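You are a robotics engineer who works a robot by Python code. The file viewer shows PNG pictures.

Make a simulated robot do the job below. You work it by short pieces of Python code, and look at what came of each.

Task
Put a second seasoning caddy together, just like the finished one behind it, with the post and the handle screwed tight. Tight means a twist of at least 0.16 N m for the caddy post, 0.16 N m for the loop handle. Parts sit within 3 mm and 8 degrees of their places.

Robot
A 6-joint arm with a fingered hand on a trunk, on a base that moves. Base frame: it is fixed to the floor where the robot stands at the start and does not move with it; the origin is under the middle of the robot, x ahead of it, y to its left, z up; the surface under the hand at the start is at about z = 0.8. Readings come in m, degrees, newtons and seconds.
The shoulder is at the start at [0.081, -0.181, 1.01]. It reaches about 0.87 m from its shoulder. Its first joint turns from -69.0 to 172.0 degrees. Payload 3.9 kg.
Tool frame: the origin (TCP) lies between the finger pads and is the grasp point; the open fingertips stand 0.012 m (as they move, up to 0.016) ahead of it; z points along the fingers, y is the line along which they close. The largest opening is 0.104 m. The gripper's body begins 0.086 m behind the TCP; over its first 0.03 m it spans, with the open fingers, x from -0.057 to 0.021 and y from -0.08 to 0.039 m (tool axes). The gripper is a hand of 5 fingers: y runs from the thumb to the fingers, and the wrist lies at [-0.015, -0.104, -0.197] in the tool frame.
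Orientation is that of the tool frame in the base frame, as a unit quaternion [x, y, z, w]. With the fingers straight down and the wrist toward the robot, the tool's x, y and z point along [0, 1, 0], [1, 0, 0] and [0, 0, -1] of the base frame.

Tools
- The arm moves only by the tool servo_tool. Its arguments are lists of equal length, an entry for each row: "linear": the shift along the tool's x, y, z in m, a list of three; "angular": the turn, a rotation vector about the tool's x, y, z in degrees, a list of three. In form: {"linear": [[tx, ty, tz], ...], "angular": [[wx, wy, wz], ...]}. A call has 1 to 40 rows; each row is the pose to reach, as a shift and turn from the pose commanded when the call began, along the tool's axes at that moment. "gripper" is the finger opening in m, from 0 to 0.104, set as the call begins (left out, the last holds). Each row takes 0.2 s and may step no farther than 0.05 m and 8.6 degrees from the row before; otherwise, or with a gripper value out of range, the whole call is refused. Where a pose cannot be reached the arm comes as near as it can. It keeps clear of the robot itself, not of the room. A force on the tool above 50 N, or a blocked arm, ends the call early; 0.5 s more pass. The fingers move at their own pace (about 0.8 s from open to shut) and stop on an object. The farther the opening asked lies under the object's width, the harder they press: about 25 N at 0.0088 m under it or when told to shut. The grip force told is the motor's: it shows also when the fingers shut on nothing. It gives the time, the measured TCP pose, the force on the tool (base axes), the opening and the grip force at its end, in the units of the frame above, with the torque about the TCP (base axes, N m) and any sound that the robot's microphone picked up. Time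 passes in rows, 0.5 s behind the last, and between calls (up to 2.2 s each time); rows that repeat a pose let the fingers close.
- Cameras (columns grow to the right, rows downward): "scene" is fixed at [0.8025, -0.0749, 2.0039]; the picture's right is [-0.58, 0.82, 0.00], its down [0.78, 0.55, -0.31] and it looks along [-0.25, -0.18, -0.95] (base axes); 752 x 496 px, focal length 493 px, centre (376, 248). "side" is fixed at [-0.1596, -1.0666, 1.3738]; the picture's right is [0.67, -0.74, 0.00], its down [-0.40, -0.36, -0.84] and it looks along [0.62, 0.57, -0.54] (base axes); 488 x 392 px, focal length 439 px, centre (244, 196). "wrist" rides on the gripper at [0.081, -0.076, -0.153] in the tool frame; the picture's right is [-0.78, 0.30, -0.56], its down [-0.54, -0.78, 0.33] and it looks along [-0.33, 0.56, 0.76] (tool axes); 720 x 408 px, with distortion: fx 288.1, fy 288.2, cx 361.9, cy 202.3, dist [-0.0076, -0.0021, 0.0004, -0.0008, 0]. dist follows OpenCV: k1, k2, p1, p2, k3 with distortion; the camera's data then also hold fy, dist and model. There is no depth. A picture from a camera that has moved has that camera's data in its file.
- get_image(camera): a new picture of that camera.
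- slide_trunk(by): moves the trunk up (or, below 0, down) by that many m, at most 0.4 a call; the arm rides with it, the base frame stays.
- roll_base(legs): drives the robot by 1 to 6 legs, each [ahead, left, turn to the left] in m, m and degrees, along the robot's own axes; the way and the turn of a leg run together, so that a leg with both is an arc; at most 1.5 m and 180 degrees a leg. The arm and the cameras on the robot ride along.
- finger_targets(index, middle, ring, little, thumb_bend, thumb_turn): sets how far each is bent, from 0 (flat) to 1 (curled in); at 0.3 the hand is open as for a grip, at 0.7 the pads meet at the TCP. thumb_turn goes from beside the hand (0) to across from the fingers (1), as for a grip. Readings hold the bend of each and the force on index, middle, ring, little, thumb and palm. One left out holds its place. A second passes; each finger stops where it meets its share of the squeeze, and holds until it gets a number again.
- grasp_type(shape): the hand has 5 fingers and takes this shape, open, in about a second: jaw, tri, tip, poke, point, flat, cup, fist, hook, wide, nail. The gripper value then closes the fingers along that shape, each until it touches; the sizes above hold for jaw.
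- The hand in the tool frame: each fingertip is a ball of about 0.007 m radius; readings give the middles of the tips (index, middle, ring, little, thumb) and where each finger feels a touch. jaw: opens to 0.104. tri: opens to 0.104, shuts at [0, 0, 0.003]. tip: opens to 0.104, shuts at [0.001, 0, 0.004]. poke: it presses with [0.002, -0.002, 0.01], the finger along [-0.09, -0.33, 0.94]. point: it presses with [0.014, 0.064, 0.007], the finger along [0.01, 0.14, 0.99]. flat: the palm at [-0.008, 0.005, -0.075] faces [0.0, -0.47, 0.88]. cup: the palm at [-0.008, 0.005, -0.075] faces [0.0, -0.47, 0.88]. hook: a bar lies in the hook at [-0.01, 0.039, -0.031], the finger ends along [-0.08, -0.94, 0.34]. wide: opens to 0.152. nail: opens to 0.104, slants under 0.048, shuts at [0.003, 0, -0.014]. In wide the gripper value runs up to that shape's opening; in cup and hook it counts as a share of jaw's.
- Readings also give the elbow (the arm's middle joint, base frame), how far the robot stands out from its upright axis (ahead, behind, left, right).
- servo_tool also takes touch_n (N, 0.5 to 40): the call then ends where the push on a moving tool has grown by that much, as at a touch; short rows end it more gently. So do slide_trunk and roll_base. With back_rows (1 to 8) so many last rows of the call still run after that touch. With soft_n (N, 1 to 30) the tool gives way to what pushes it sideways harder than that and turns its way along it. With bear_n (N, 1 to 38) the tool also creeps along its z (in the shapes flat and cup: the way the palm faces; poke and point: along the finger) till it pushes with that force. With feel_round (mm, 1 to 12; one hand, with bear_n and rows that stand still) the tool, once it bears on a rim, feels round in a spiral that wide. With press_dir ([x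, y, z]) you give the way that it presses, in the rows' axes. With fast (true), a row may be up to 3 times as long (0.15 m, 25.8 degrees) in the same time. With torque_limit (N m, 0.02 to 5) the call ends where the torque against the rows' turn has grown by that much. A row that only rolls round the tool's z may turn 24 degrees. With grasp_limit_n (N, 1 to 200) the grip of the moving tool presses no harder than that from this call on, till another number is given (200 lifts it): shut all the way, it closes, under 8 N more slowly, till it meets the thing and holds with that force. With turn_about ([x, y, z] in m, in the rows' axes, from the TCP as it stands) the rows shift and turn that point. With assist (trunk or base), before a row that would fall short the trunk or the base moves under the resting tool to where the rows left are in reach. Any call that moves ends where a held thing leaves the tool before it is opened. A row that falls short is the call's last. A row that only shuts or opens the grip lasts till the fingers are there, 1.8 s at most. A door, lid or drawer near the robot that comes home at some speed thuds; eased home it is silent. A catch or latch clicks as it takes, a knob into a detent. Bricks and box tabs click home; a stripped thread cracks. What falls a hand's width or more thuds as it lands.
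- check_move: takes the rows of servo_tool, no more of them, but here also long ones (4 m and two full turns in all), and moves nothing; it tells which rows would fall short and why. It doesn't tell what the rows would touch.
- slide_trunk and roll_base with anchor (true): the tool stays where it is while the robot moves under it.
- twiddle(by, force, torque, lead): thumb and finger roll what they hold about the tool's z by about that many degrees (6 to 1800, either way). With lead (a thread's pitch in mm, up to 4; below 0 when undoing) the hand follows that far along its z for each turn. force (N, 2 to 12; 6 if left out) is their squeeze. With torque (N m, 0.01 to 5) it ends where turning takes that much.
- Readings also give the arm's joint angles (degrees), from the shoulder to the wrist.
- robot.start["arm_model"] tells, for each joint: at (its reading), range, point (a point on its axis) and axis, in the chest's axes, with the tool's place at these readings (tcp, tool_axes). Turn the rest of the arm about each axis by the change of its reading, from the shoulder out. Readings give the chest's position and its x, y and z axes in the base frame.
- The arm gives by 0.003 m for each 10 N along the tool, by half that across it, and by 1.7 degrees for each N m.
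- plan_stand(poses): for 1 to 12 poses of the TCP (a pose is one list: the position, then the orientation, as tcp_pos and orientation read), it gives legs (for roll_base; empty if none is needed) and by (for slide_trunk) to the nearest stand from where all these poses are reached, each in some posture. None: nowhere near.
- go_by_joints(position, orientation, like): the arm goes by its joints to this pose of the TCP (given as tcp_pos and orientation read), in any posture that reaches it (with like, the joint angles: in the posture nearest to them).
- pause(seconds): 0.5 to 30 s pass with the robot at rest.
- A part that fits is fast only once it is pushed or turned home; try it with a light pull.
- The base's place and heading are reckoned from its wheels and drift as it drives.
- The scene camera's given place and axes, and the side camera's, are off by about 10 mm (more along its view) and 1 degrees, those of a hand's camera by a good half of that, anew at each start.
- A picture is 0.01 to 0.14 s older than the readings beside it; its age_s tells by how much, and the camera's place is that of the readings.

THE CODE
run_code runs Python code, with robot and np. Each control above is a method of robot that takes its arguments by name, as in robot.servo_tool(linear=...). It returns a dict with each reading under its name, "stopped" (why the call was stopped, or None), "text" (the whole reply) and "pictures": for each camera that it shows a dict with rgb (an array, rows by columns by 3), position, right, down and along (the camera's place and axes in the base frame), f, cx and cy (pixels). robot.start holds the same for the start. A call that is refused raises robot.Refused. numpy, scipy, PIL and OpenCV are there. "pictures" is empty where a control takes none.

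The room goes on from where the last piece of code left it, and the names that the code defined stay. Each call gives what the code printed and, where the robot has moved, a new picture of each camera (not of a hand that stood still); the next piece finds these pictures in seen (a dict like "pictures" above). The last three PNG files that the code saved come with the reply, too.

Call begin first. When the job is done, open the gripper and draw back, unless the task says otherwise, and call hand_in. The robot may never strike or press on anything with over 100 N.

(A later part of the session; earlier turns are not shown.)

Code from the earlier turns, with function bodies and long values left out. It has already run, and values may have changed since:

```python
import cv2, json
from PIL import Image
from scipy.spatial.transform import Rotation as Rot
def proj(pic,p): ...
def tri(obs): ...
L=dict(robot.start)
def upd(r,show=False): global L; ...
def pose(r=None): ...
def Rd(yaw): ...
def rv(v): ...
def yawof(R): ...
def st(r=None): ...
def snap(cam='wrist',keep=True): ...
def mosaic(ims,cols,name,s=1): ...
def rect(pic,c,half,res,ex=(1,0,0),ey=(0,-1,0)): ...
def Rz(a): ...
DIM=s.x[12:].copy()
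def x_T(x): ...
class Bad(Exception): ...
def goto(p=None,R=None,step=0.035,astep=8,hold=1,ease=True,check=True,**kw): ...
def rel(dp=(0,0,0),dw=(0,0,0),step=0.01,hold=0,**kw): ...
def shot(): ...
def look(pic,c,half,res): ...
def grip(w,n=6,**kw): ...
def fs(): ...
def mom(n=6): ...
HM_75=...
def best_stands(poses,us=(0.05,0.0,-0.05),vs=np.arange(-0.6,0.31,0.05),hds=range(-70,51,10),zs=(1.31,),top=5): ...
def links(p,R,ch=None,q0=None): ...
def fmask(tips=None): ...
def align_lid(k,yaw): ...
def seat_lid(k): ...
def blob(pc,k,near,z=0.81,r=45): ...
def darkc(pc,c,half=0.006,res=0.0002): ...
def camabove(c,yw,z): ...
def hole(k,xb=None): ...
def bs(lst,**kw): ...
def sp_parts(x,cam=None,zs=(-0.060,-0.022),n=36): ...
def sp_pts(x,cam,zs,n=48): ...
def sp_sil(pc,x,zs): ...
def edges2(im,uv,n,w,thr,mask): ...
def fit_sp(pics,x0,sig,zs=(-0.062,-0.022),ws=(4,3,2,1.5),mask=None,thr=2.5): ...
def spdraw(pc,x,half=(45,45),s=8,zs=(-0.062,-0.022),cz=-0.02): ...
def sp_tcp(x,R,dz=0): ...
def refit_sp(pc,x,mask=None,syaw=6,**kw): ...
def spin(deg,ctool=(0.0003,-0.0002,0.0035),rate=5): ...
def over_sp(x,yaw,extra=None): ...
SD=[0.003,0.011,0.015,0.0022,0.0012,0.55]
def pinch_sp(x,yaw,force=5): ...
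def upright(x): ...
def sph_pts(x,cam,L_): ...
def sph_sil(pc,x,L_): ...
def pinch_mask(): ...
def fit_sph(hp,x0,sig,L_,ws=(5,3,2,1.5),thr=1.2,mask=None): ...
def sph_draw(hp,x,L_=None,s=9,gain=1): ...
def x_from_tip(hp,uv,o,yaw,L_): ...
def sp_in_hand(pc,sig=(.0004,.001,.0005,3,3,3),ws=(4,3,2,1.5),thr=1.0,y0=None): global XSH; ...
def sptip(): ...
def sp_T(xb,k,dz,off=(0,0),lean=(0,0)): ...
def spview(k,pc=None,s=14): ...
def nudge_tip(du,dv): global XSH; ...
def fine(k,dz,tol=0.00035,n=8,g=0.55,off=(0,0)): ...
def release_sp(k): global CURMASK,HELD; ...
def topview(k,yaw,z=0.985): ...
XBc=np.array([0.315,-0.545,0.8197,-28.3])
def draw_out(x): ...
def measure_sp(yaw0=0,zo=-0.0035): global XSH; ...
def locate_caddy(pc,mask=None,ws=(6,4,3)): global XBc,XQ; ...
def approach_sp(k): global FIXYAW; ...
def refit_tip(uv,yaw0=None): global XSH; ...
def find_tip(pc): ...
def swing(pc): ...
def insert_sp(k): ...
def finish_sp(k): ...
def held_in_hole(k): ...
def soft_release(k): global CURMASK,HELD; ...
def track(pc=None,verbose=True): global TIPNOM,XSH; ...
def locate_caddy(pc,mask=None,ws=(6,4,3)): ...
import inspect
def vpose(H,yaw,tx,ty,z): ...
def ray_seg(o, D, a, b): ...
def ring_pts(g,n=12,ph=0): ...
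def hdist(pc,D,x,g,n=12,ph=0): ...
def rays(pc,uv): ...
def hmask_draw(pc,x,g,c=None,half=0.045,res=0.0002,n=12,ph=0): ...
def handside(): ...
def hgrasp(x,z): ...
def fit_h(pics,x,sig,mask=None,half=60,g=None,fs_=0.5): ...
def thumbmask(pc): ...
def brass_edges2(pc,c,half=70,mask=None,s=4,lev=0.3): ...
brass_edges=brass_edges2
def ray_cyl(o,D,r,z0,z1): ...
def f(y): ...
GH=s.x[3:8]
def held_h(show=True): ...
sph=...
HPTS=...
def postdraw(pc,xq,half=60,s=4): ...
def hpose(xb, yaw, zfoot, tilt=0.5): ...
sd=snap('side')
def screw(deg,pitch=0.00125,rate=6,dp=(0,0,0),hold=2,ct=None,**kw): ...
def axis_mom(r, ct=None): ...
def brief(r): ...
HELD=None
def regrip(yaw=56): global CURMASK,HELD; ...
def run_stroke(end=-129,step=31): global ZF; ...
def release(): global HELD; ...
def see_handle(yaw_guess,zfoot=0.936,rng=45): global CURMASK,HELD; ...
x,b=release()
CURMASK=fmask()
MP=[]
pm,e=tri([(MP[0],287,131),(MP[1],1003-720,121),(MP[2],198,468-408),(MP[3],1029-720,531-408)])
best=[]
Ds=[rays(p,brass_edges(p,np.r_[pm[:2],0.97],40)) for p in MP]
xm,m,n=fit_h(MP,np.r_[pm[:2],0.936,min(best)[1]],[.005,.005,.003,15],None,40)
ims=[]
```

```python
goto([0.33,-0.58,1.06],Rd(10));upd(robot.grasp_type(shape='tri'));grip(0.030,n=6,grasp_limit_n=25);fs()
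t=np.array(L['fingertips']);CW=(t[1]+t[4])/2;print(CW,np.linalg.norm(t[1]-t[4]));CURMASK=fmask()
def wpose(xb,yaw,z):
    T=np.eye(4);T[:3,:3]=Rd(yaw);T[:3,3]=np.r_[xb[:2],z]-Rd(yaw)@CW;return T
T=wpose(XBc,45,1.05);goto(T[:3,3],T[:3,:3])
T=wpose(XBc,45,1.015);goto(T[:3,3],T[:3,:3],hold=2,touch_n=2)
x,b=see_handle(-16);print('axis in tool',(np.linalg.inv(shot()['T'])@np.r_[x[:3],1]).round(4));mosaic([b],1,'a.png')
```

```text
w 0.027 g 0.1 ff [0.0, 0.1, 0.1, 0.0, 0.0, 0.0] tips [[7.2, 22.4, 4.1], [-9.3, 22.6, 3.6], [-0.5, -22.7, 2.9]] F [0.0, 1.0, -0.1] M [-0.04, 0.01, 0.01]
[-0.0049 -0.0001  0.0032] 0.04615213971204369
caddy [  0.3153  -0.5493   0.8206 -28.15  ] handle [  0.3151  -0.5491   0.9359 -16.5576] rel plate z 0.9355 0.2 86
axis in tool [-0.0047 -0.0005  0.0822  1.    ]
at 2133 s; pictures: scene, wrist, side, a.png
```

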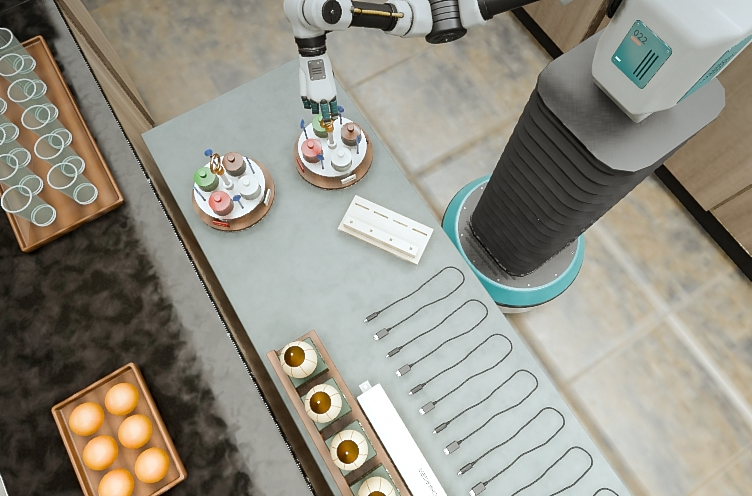

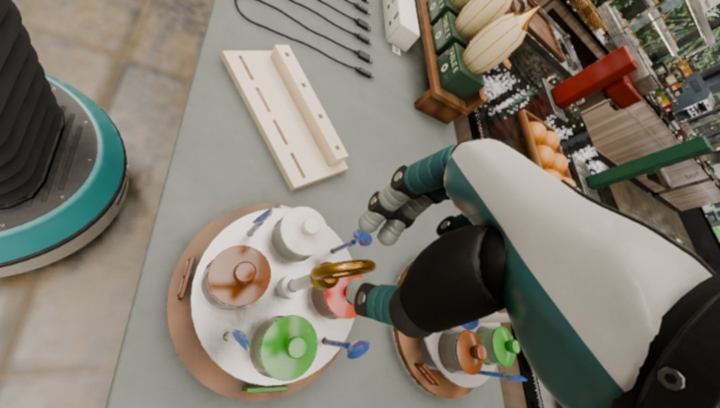

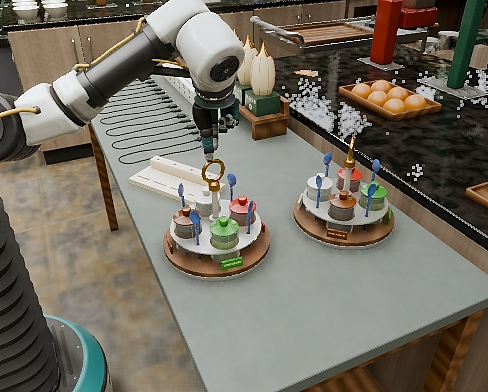

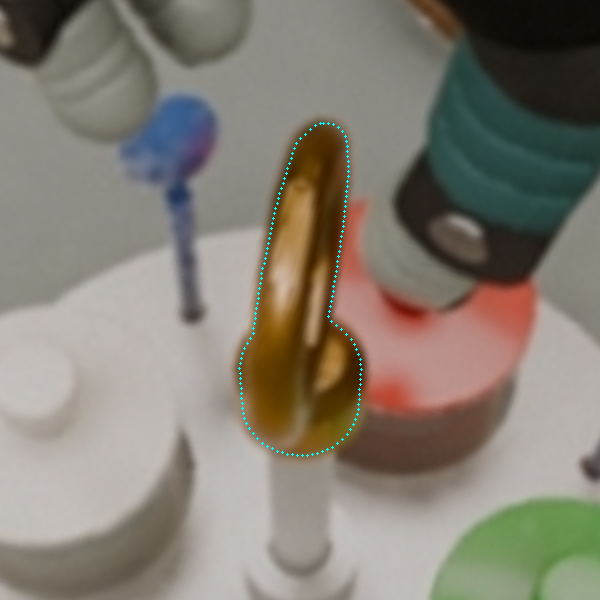

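```python
T=wpose(XBc,45,0.9742);r=goto(T[:3,3],T[:3,:3],step=0.004,hold=2,touch_n=2);st();fs()
x,b=see_handle(-16,rng=12);pc=shot();print('axis in tool',(np.linalg.inv(pc['T'])@np.r_[x[:3],1]).round(4))
M0,F0=mom(10);print(M0,F0)
def meas(n=8):
    M,F=mom(n);d=pose()[1]@CW;m=(M-M0-np.cross(d,F-F0))[2];t=np.array(L['fingertips'])
    print('hand yaw %.1f'%yawof(pose()[1]),'Mz %.3f'%m,'F',(F-F0).round(1),'ff',L['finger forces'],'mid',(t[1]*1000).round(1),'th',(t[4]*1000).round(1));return m,F-F0
r=screw(18,pitch=0,rate=3,ct=CW,touch_n=2);m,F=meas(4)
x,b2=see_handle(-16,rng=12)
mosaic([b,b2],2,'a.png')
```

```text
p [ 0.3122 -0.546   0.9783] yaw 44.8 z [ 0.002 -0.001 -1.   ] F [-0.5, -0.5, 0.4] M [-0.01, 0.03, -0.01] w 0.027 g 0.1 q [40.5, 33.7, 0.0, 71.5, 63.9, -100.8, -64.6]
w 0.027 g 0.1 ff [0.0, 0.1, 0.0, 0.0, 0.1, 0.0] tips [[7.2, 22.4, 4.1], [-9.3, 22.6, 3.6], [-0.5, -22.7, 2.9]] F [-0.5, -0.5, 0.4] M [-0.01, 0.03, -0.01]
caddy [  0.3159  -0.5492   0.8205 -28.15  ] handle [  0.3152  -0.5488   0.9366 -16.3255] rel plate z 0.9363 0.15 105
axis in tool [-0.0036  0.0001  0.0419  1.    ]
[0.    0.003 0.008] [-0.099  0.096  0.043]
hand yaw 27.2 Mz -0.006 F [0.1 0.2 0.1] ff [0.0, 0.1, 0.0, 0.0, 0.1, 0.1] mid [-9.6 21.9  3.7] th [ -0.5 -22.7   2.9]
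caddy [  0.3152  -0.5501   0.8206 -28.15  ] handle [  0.3149  -0.5496   0.9358 -16.5841] rel plate z 0.9354 0.25 70
at 2145 s; pictures: scene, wrist, side, a.png
```

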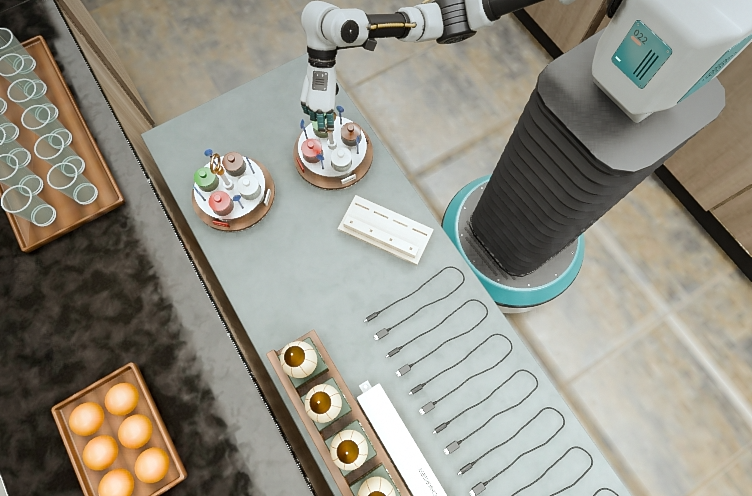

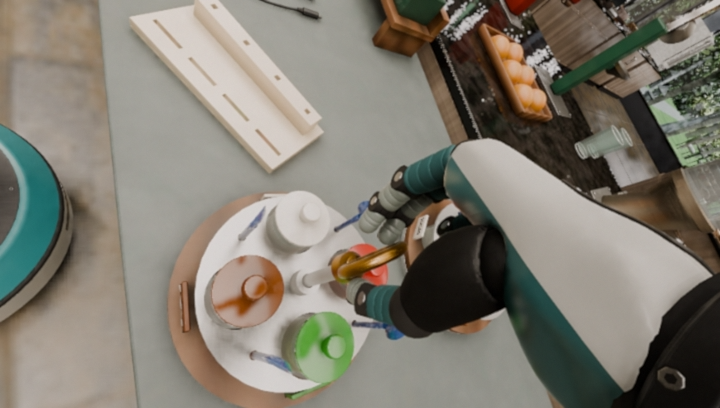

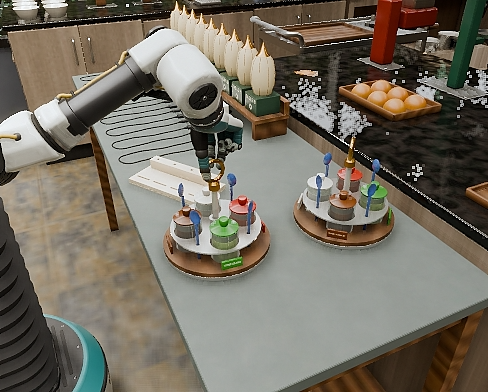

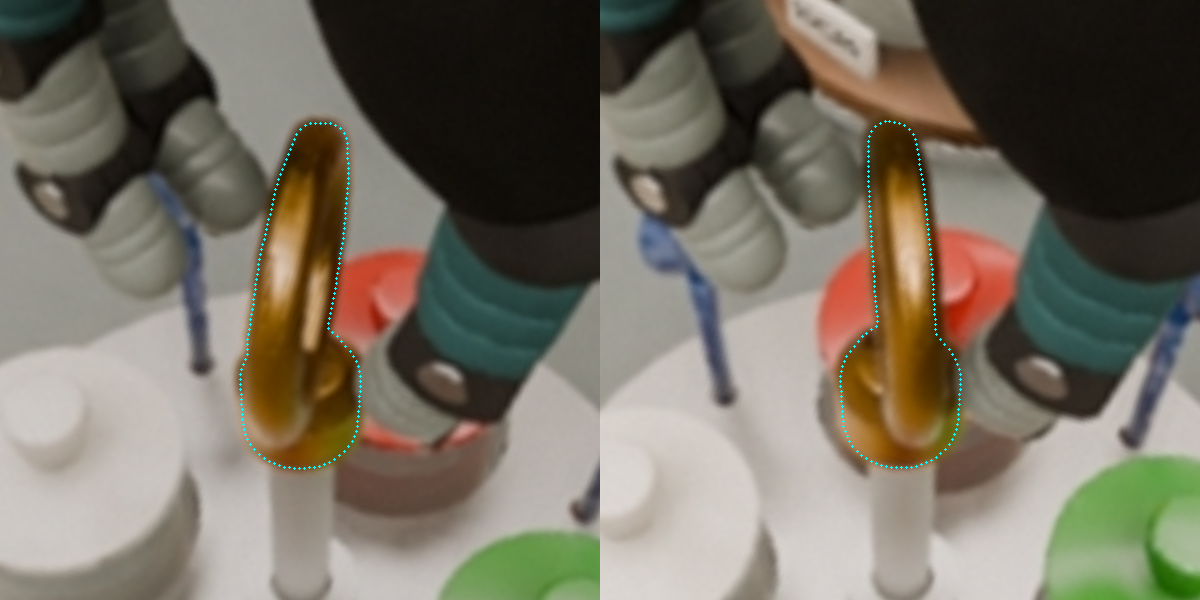

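```python
LOG=[];RY=-16.4
def tstep(deg,n=6):
    global m,F,RY,x,b
    r=screw(deg,pitch=0,rate=1.5,ct=CW,dp=np.r_[np.clip(F[:2]*0.0002,-0.0007,0.0007),0]);m,F=meas(n);x,b=see_handle(RY-1,rng=9);RY=x[3];LOG.append((yawof(pose()[1]),RY,m));return r
for i in range(7):
    r=tstep(3)
    if r['stopped'] or np.linalg.norm(F[:2])>4 or m>0.17 or RY<-27:break
mosaic([b],1,'a.png')
```

```text
hand yaw 24.1 Mz 0.021 F [ 0.2  1.1 -0.7] ff [0.0, 1.0, 0.1, 0.0, 0.0, 0.1] mid [-7.3 22.9  4.1] th [ -0.5 -22.7   2.9]
caddy [  0.3153  -0.5499   0.8207 -28.15  ] handle [  0.3151  -0.5495   0.936  -16.4975] rel plate z 0.9355 0.39 56
hand yaw 21.3 Mz 0.094 F [ 0.1  2.6 -0.3] ff [0.0, 3.9, 0.0, 0.0, 1.0, 0.0] mid [-9.  21.8  3.9] th [  0.8 -22.4   4.1]
caddy [  0.3149  -0.5499   0.8203 -28.15  ] handle [  0.3147  -0.5495   0.9356 -18.4636] rel plate z 0.9355 0.2 55
hand yaw 18.3 Mz 0.153 F [-0.1  2.  -0.1] ff [0.1, 5.1, 0.1, 0.0, 2.6, 0.0] mid [-8.5 22.7  4.3] th [  0.4 -22.9   3.4]
caddy [  0.315   -0.5499   0.82   -28.15  ] handle [  0.3149  -0.5497   0.9355 -19.0174] rel plate z 0.9356 0.26 51
hand yaw 15.5 Mz 0.166 F [0.7 0.6 0.1] ff [0.0, 4.0, 0.0, 0.0, 3.5, 0.0] mid [-8.7 22.2  2.7] th [  0.4 -22.9   3.4]
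caddy [  0.3155  -0.5497   0.8201 -28.15  ] handle [ 0.3155 -0.5492  0.935  -5.7492] rel plate z 0.9351 0.38 68
hand yaw 12.5 Mz 0.194 F [ 0.6 -0.   0.2] ff [0.1, 5.3, 0.0, 0.1, 4.9, 0.0] mid [-8.8 22.1  3.7] th [  0.4 -22.9   3.4]
caddy [  0.3153  -0.5496   0.8201 -28.15  ] handle [ 0.3152 -0.5492  0.9353 -7.8909] rel plate z 0.9354 0.37 75
at 2166 s; pictures: scene, wrist, side, a.png
```

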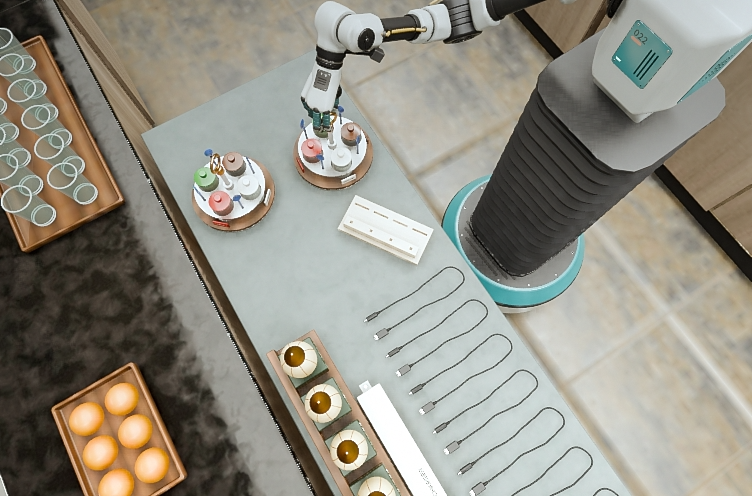

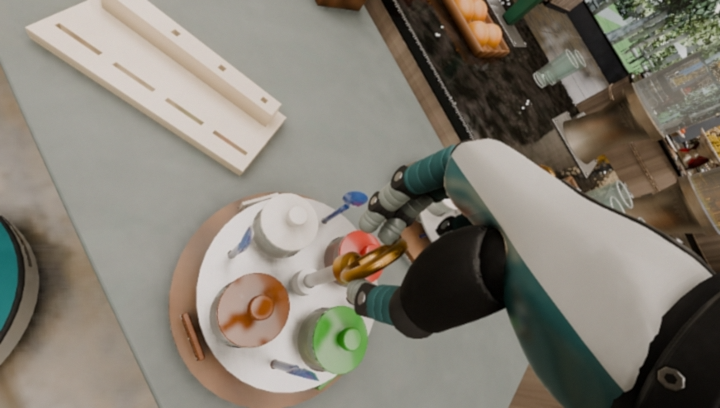

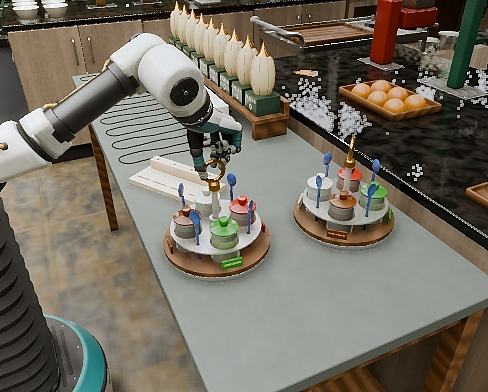

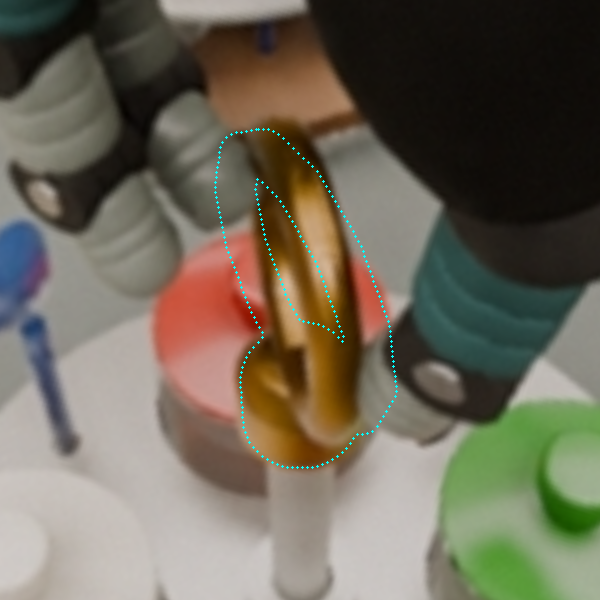

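```python
src=inspect.getsource(brass_edges2).replace("f=(im[...,0]-im[...,2])/(im[...,0]+15);d=cv2.GaussianBlur(im[...,0]-im[...,2],(0,0),2)","mn=im[...,:2].min(2);f=(mn-im[...,2])/(mn+15);d=cv2.GaussianBlur(mn-im[...,2],(0,0),2)").replace("hi-lo>25","hi-lo>15").replace('brass_edges2','brass_edges3')
exec(src);brass_edges=brass_edges3
x,b0=see_handle(-21,rng=9);RY=x[3]
for i in range(3):
    r=tstep(2.5,8)
    if r['stopped'] or np.linalg.norm(F[:2])>4 or m>0.27 or RY<-28:break
mosaic([b0,b],2,'a.png')
```

```text
caddy [  0.3153  -0.5496   0.8201 -28.15  ] handle [  0.3153  -0.5494   0.9355 -24.0277] rel plate z 0.9357 0.31 109
hand yaw 9.8 Mz 0.216 F [-0.2  0.9 -0.1] ff [0.0, 5.6, 0.0, 0.1, 4.6, 0.1] mid [-9.8 22.1  3.8] th [  0.4 -23.    3. ]
caddy [  0.3146  -0.5499   0.8196 -28.15  ] handle [  0.3147  -0.5497   0.9349 -26.2926] rel plate z 0.9355 0.27 98
hand yaw 7.4 Mz 0.240 F [-1.  -0.5 -0.2] ff [0.1, 4.8, 0.0, 0.0, 5.9, 0.0] mid [-8.9 22.1  3.8] th [  0.3 -23.2   3. ]
caddy [  0.3152  -0.5493   0.8204 -28.15  ] handle [  0.3155  -0.5492   0.9353 -28.4919] rel plate z 0.9352 0.27 109
at 2176 s; pictures: scene, wrist, side, a.png
```

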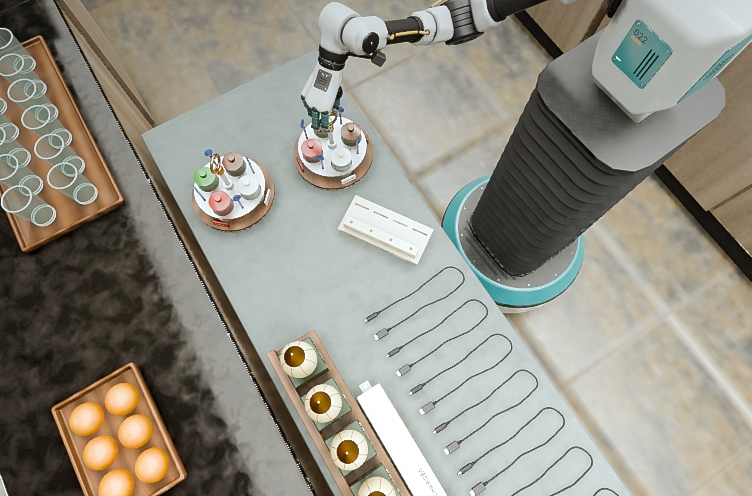

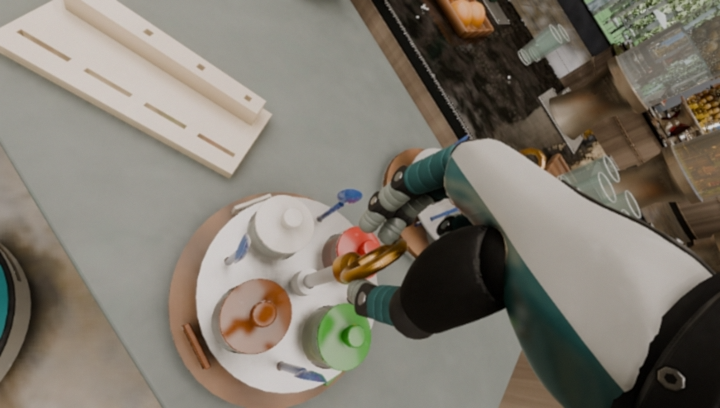

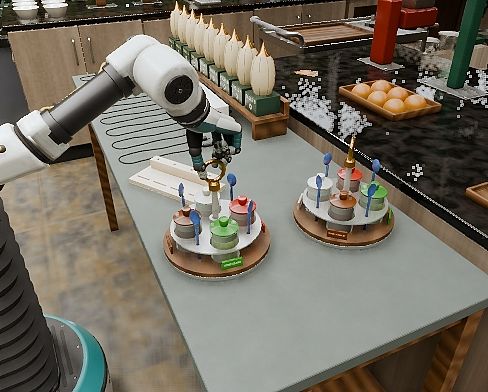

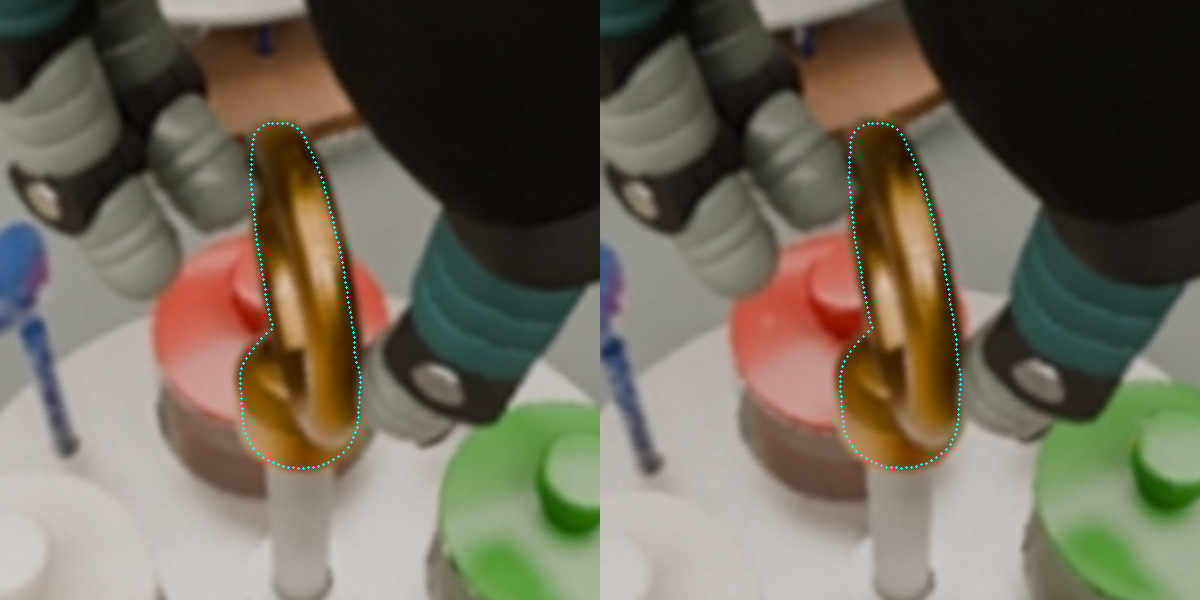

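```python
r=tstep(1.2,14)
r=screw(-22,pitch=0,rate=3,ct=CW);m_,F_=meas(10)
x,b=see_handle(RY,rng=9)
rel([0,0,0.05],step=0.006,touch_n=2);x2,b2=see_handle(RY,rng=9)
mosaic([b,b2],2,'a.png')
```

```text
hand yaw 6.5 Mz 0.229 F [-1.3 -0.4 -0.3] ff [0.1, 5.5, 0.0, 0.0, 6.5, 0.0] mid [-9.5 22.2  3.5] th [ -0.2 -22.7   3.3]
caddy [  0.315   -0.548    0.8202 -28.15  ] handle [  0.3152  -0.548    0.9355 -28.7002] rel plate z 0.9355 0.27 106
hand yaw 27.7 Mz -0.004 F [ 0.1  0.  -0. ] ff [0.0, 0.0, 0.0, 0.0, 0.1, 0.1] mid [-8.3 20.9  2.9] th [  1.2 -22.4   3.4]
caddy [  0.3156  -0.55     0.8201 -28.15  ] handle [  0.3157  -0.5494   0.9356 -26.9188] rel plate z 0.9357 0.29 110
caddy [  0.3154  -0.5496   0.8208 -28.15  ] handle [  0.3152  -0.5492   0.9359 -26.8475] rel plate z 0.9353 0.4 97
at 2193 s; pictures: scene, wrist, side, a.png
```

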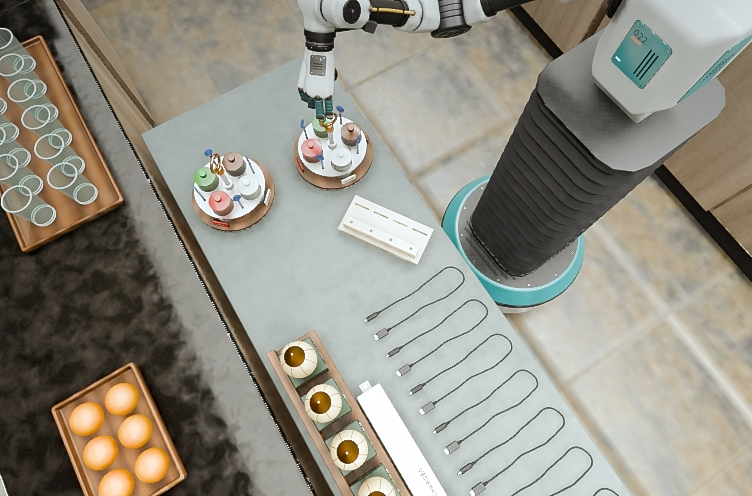

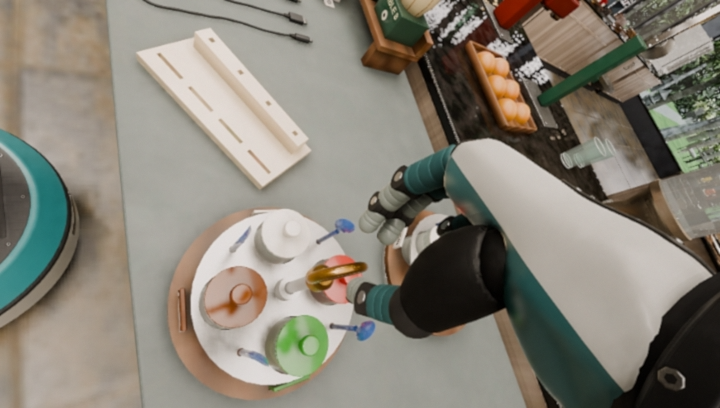

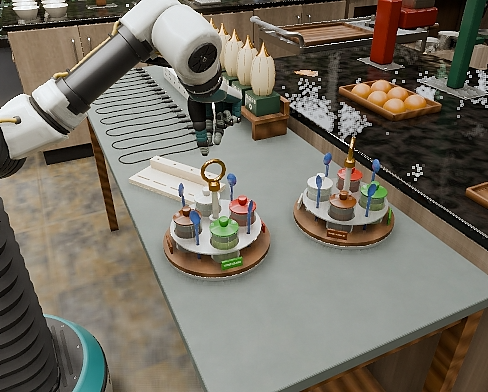

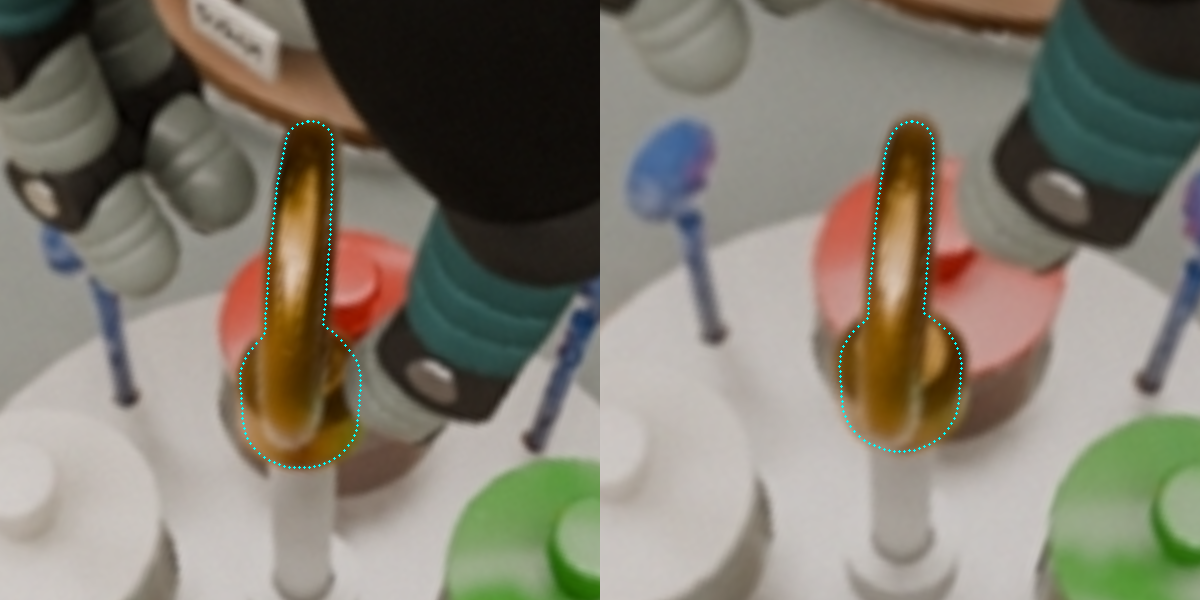

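```python
rel([0,0,0.02]);HELD=None;CURMASK=fmask();ims=[];TV=[]
for k,yw in((0,-50),(1,-50),(2,-50),(3,-60)):
    try:ims.append(topview(k,yw,1.04));TV.append(shot())
    except Bad as e:print(k,e)
mosaic(ims,2,'a.png')
```

```text
[  0.3161  -0.5487   0.8198 -28.15  ] 0.07788129067786662 36
[  0.3147  -0.5491   0.8197 -28.15  ] 0.08907438226690687 58
[  0.3153  -0.5499   0.8202 -28.15  ] 0.07203200081749243 44
[  0.3156  -0.5487   0.8197 -28.15  ] 0.08366410853806164 27
at 2206 s; pictures: scene, wrist, side, a.png
```

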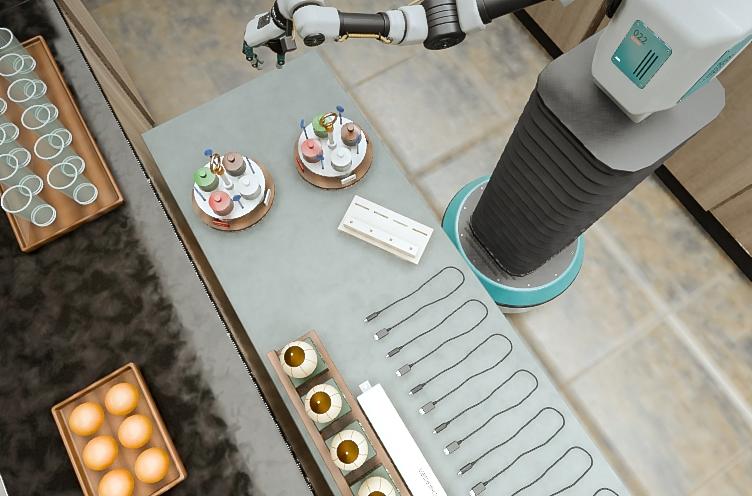

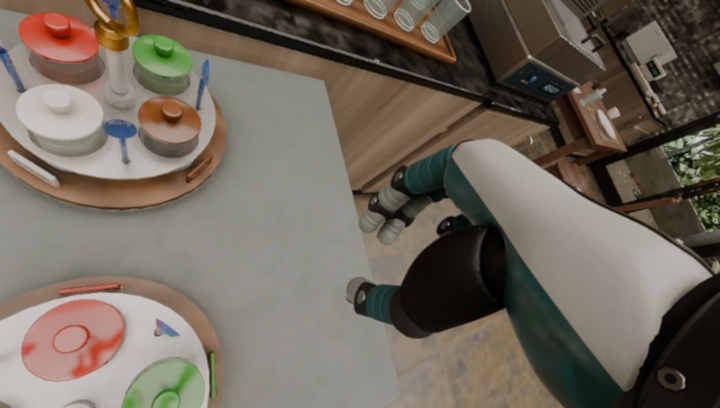

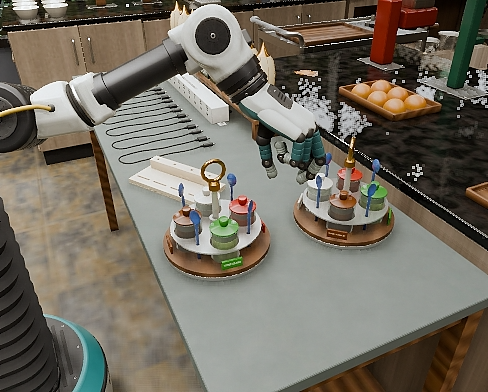

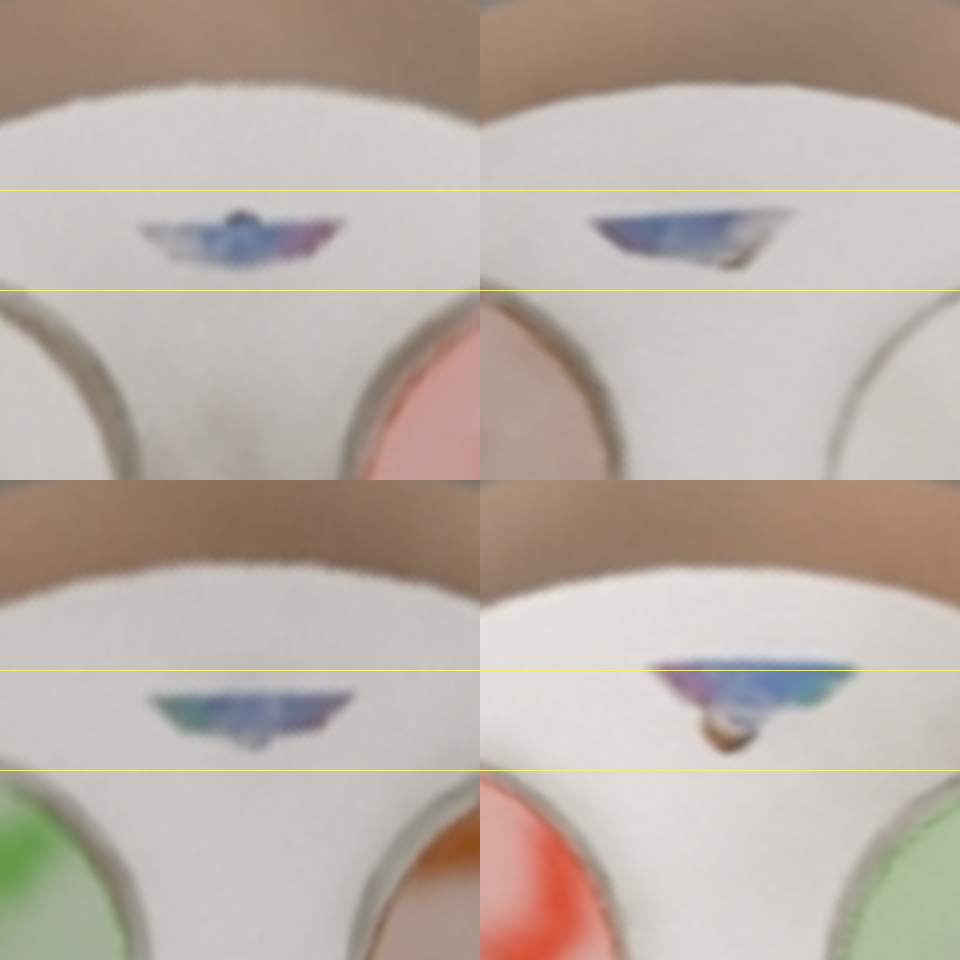

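```python
print(DIM,SD)
def ring_views(z=1.04,lst=((-110,0.06,0.03),(-70,0.07,0.04),(-30,0.07,0.04),(10,0.07,0.04),(45,0.05,0.04))):
    out=[]
    for yw,tx,ty in lst:
        p,R=vpose(np.r_[XBc[:2],0],yw,tx,ty,z)
        try:goto(p,R,hold=2);out.append(shot())
        except Bad as e:print(yw,str(e)[:80])
    return out
FV=ring_views()
mosaic([rect(p,np.r_[XBc[:2],0.8197],0.115,0.0005) for p in FV],3,'a.png')
```

```text
[0.1084 0.0279 0.0562 0.0034 0.0711 0.0966 0.0204 0.0023] [0.003, 0.011, 0.015, 0.0022, 0.0012, 0.55]
-110 would fall short: row 8, 9, 10, 11 (row 8: joint 5 at its end (1 is at the shoul
at 2215 s; pictures: scene, wrist, side, a.png
```

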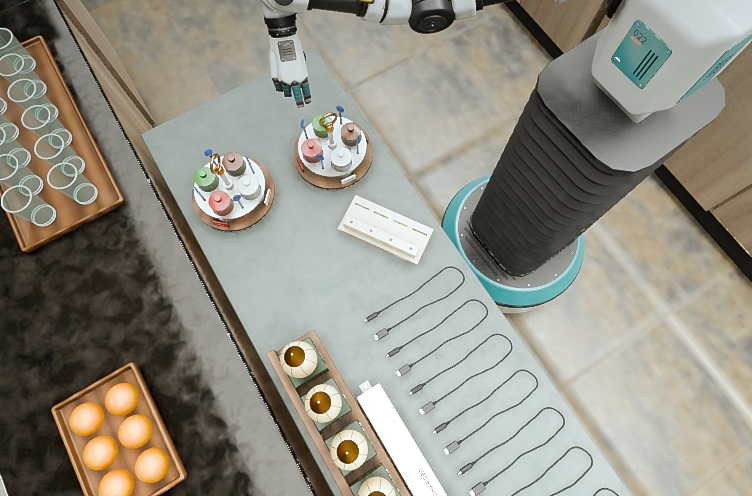

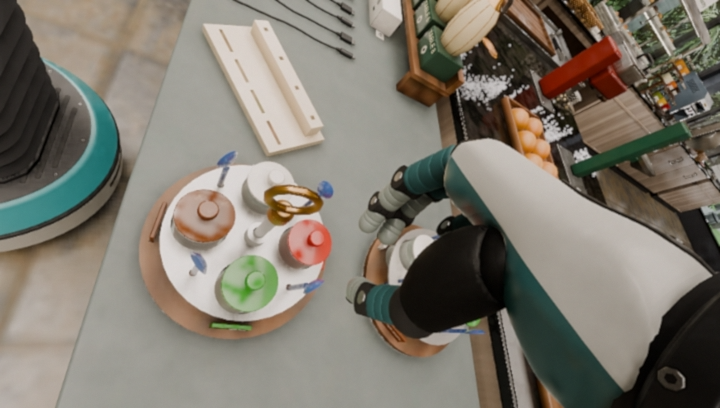

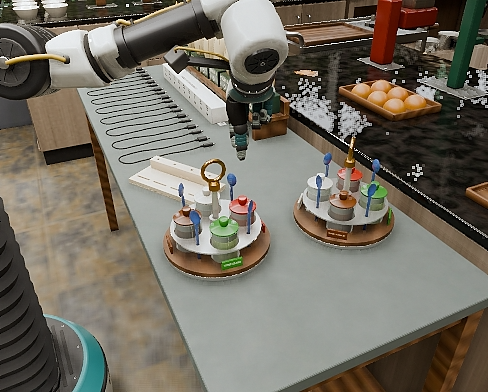

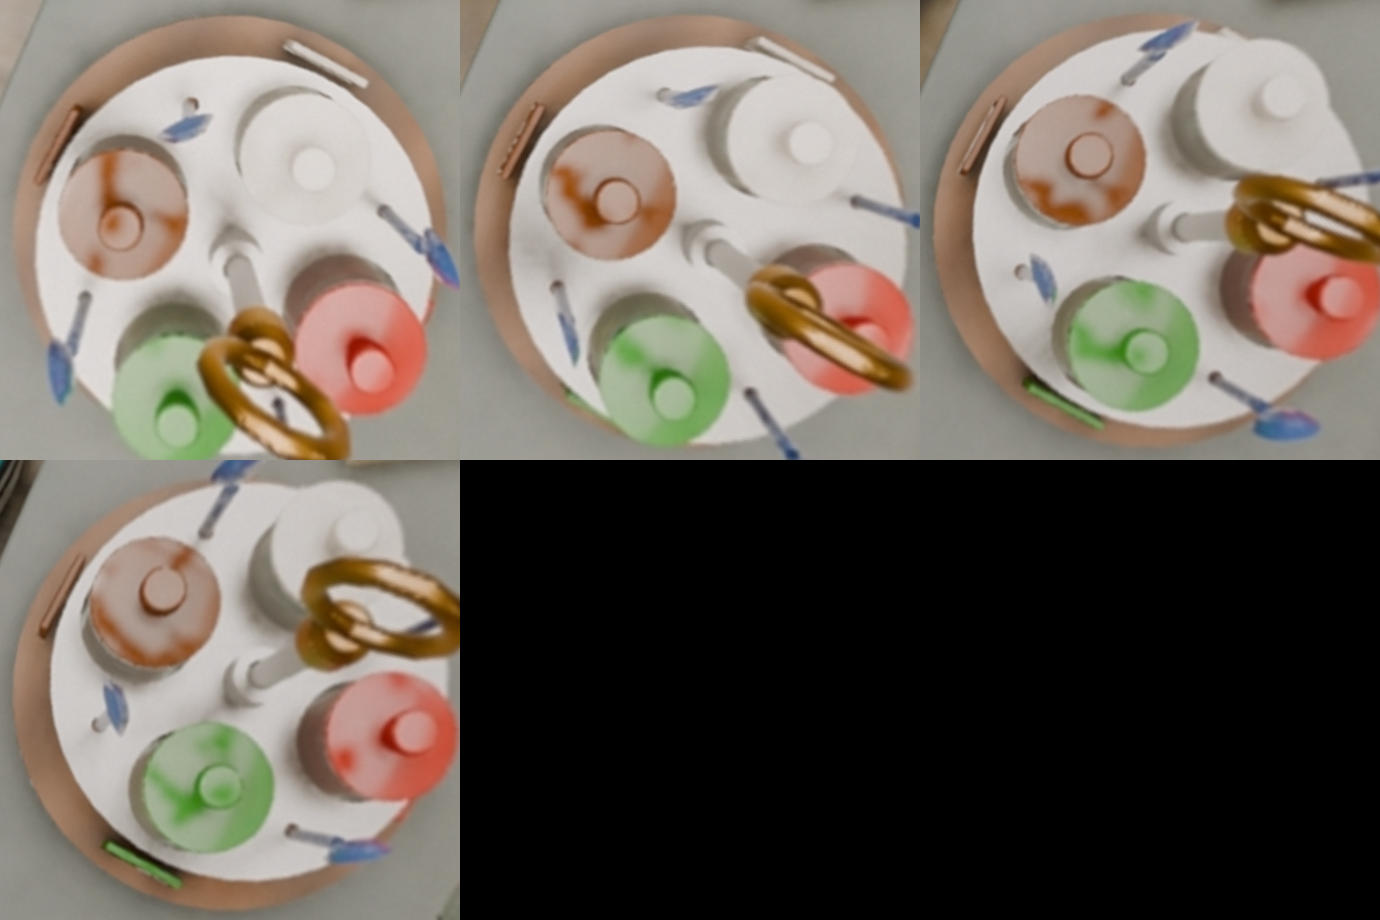

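```python
def recenter(pics):
    # shift each camera so that all see the plate at the same place
    out=[];xs=[]
    for p in pics:
        xb,m,n=locate_caddy(p,CURMASK);xs.append((xb[:2].copy(),m,n))
    c=np.mean([a for a,m,n in xs if m<1],0)
    for p,(a,m,n) in zip(pics,xs):
        if m>1:continue
        q=dict(p);q['position']=p['position']+np.r_[c-a,0];out.append(q)
    return out,c
def spoons(pics,ks=range(4)):
    global XBc
    pics,c=recenter(pics);XBc[:2]=c;res={};ims=[]
    for k in ks:
        h=hole(k);x0=np.r_[h[:2],0.9175,XBc[3]+45+90*k+180,0,0];best=None
        ps=[p for p in pics if ((proj(p,x0[:3])[0]>15)&(proj(p,x0[:3])[0]<[345,392])).all() and np.linalg.norm(proj(p,x0[:3])[0]-proj(p,np.r_[h[:2],0.854])[0])>14]
        for a in(None,0,60,120,180,240,300):
            d=np.zeros(2) if a is None else 0.0035*np.array([np.cos(np.radians(a)),np.sin(np.radians(a))])
            xx=x0+np.r_[d,0,0,-np.degrees(d[1]/0.085),np.degrees(d[0]/0.085)]
            x,m,n=fit_sp(ps,xx,[.003,.003,.0007,6,2,2],mask=CURMASK,zs=(-0.058,-0.022),ws=(3,2,1.5))
            if best is None or m/n<best[1]/best[2]:best=(x,m,n)
        x,m,n=best;res[k]=x;T=x_T(x);at=lambda z:((T@[0,0,z-x[2],1])[:2]-h[:2])*1000
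        print(k,'off at dish',at(0.918).round(1),'mid',at(0.873).round(1),'plate',at(0.854).round(1),'z %.4f'%x[2],'yaw err %.1f'%(x[3]-x0[3]),'lean %.1f'%np.hypot(*x[4:]),m,n,len(ps))
        ims+=[spdraw(p,x,(35,35),4) for p in (ps+ps+ps+ps)[:4]]
    return res,[cv2.resize(i,(280,280)) for i in ims]
SPX,ims=spoons(FV+TV);print(XBc);mosaic(ims,4,'a.png')
```

```text
0 off at dish [-0.9 -0.4] mid [-0.3 -0.5] plate [ 0.  -0.6] z 0.9170 yaw err 4.8 lean 0.8 0.26 428 6
1 off at dish [-2.  -0.9] mid [-0.8  0.4] plate [-0.3  1. ] z 0.9169 yaw err 2.8 lean 2.3 0.27 192 3
2 off at dish [-0.   2.5] mid [-0.1  1.2] plate [-0.2  0.7] z 0.9176 yaw err -3.2 lean 1.6 0.22 185 3
3 off at dish [-2.4 -3.1] mid [-1.4 -1.5] plate [-1.1 -0.9] z 0.9168 yaw err -2.6 lean 2.3 0.21 499 7
[  0.3153  -0.5493   0.8197 -28.15  ]
at 2215 s; pictures: a.png
```

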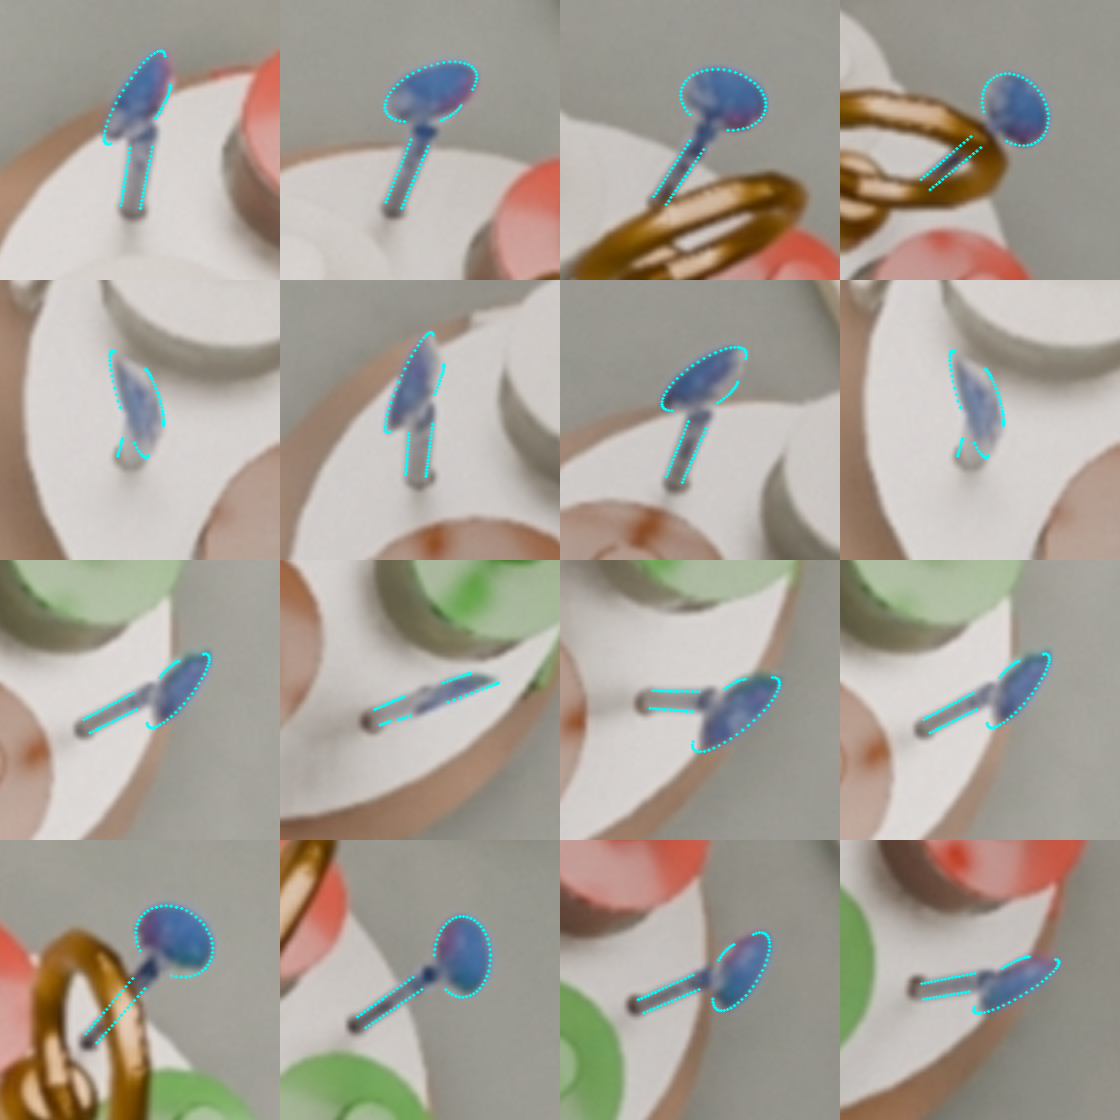

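```python
goto([0.26,-0.66,1.05],Rd(17));upd(robot.grasp_type(shape='poke'));print(np.round(np.array(L['fingertips'])*1000,1),L['bend'])
Rp=Rd(17)@rv([0,30,0]);print('z axis',Rp[:,2],'finger',Rp@[-0.09,-0.33,0.94],'outward',Rz(-73)[:,0])
x3=SPX[3];stem=(x_T(x3)@[0,0,0.888-x3[2],1])[:3];dn=Rz(60)[:,0];tip=np.array(L['fingertips'][0])
p=stem-dn*0.0092-Rp@tip;print(p,links(p,Rp))
goto([0.26,-0.68,1.03],Rp);sd=snap('side');Image.fromarray(look(sd,pose()[0]-Rp[:,2]*0.04,0.09,0.0003)).save('a.png')
```

```text
[[  1.8   5.    3.8]
 [ -8.5  -4.3 -44.5]
 [-24.9  -7.8 -50.5]
 [-38.8  -9.6 -56.5]
 [ 10.1   0.9 -36.7]] [0.69, 0.92, 0.92, 0.92, 1.0, 0.95]
z axis [-0.1462  0.4782 -0.866 ] finger [-0.4302  0.2784 -0.8591] outward [ 0.2924 -0.9563  0.    ]
[ 0.3257 -0.632   0.8904] (array([  47.,   31.,    0.,   44.,   65., -108.,  -54.]), array([[-0.08 , -0.112,  1.305],
       [-0.104, -0.177,  1.305],
       [ 0.049, -0.415,  1.13 ],
       [ 0.115, -0.489,  1.11 ],
       [ 0.241, -0.661,  1.084],
       [ 0.255, -0.625,  1.045]]))
Traceback (most recent call last):
  File "code269", line 5, in <module>
    goto([0.26,-0.68,1.03],Rp);sd=snap('side');Image.fromarray(look(sd,pose()[0]-Rp[:,2]*0.04,0.09,0.0003)).save('a.png')
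    ~~~~^^^^^^^^^^^^^^^^^^^^^^
  File "code18", line 9, in goto
    if 'would fall short' in t:raise Bad(t.split('\n')[0])
                               ^^^^^^^^^^^^^^^^^^^^^^^^^^^
Bad: would fall short: row 3, 4, 5, 6 (row 3: the arm is stretched; short by 0.006 m and 6.0 degrees; no clear posture reaches the last pose from here; it does with the base 0.071 m ahead and -0.071 to the left and the trunk moved by -0.15; with assist the robot looks for a place from which the rows are in reach)
at 2219 s; pictures: scene, wrist, side
```

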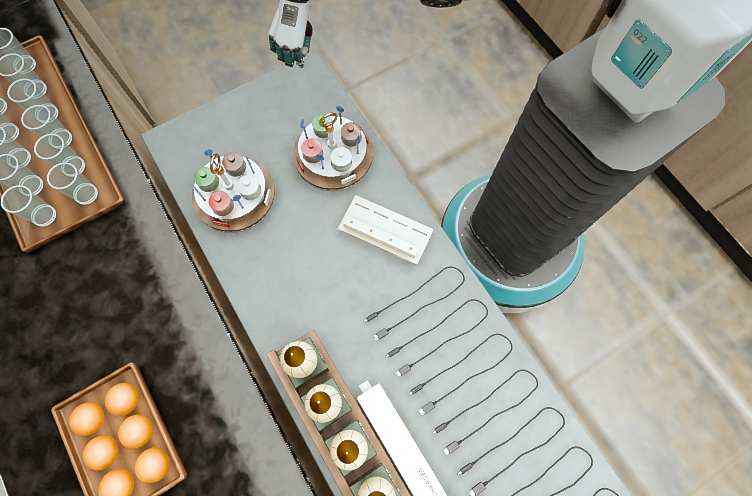

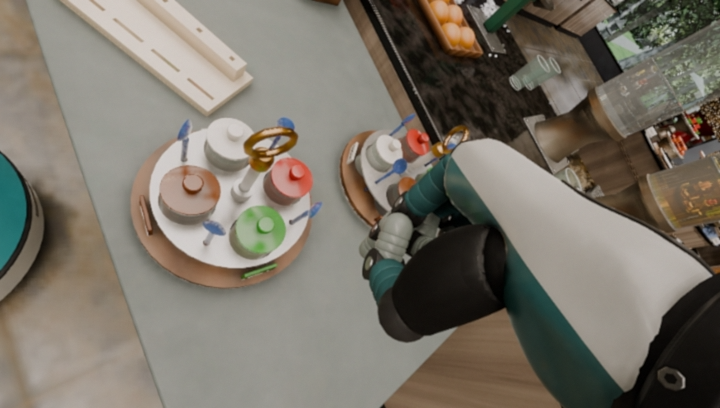

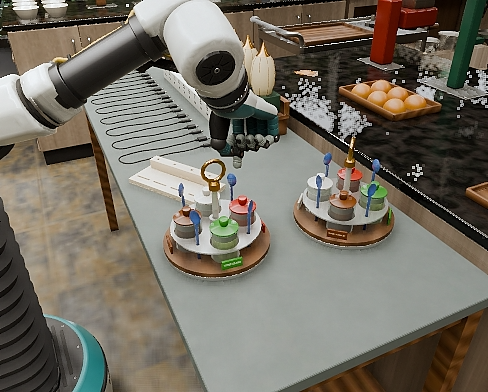

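```python
pk3=p.copy()
ps=[(pk3,Rp),(pk3+[0.012,-0.04,0.0],Rp),(pk3+[0.012,-0.04,0.13],Rp)]
for o in best_stands(ps,us=(0.05,0,-0.05),vs=np.arange(-0.8,0.01,0.1),hds=range(-40,51,10),top=6):print(o)
print(robot.plan_stand(poses=[np.r_[a,Rot.from_matrix(R_).as_quat()].tolist() for a,R_ in ps])['text'])
```

```text
(np.float64(19.7), -0.05, np.float64(-0.4), 0, 1.31, [32.0, 35.0, 0.0, 85.0, 70.0, -87.0, -2.0])
(np.float64(19.5), 0.05, np.float64(-0.8), 40, 1.31, [11.0, 36.0, 0.0, 113.0, 37.0, -73.0, 48.0])
(np.float64(19.4), 0, np.float64(-0.3), -10, 1.31, [33.0, 36.0, 0.0, 85.0, 75.0, -92.0, -9.0])
(np.float64(16.3), 0.05, np.float64(-0.4), -10, 1.31, [25.0, 25.0, 0.0, 105.0, 64.0, -94.0, 4.0])
(np.float64(16.1), 0.05, np.float64(-0.7), 30, 1.31, [7.0, 39.0, 0.0, 120.0, 45.0, -72.0, 44.0])
(np.float64(16.0), -0.05, np.float64(-0.5), 10, 1.31, [24.0, 39.0, 0.0, 95.0, 67.0, -79.0, 11.0])
legs: [[0.15, -0.15, 0.0]]
by: -0.2
at 2219 s; pictures: scene, wrist, side
```

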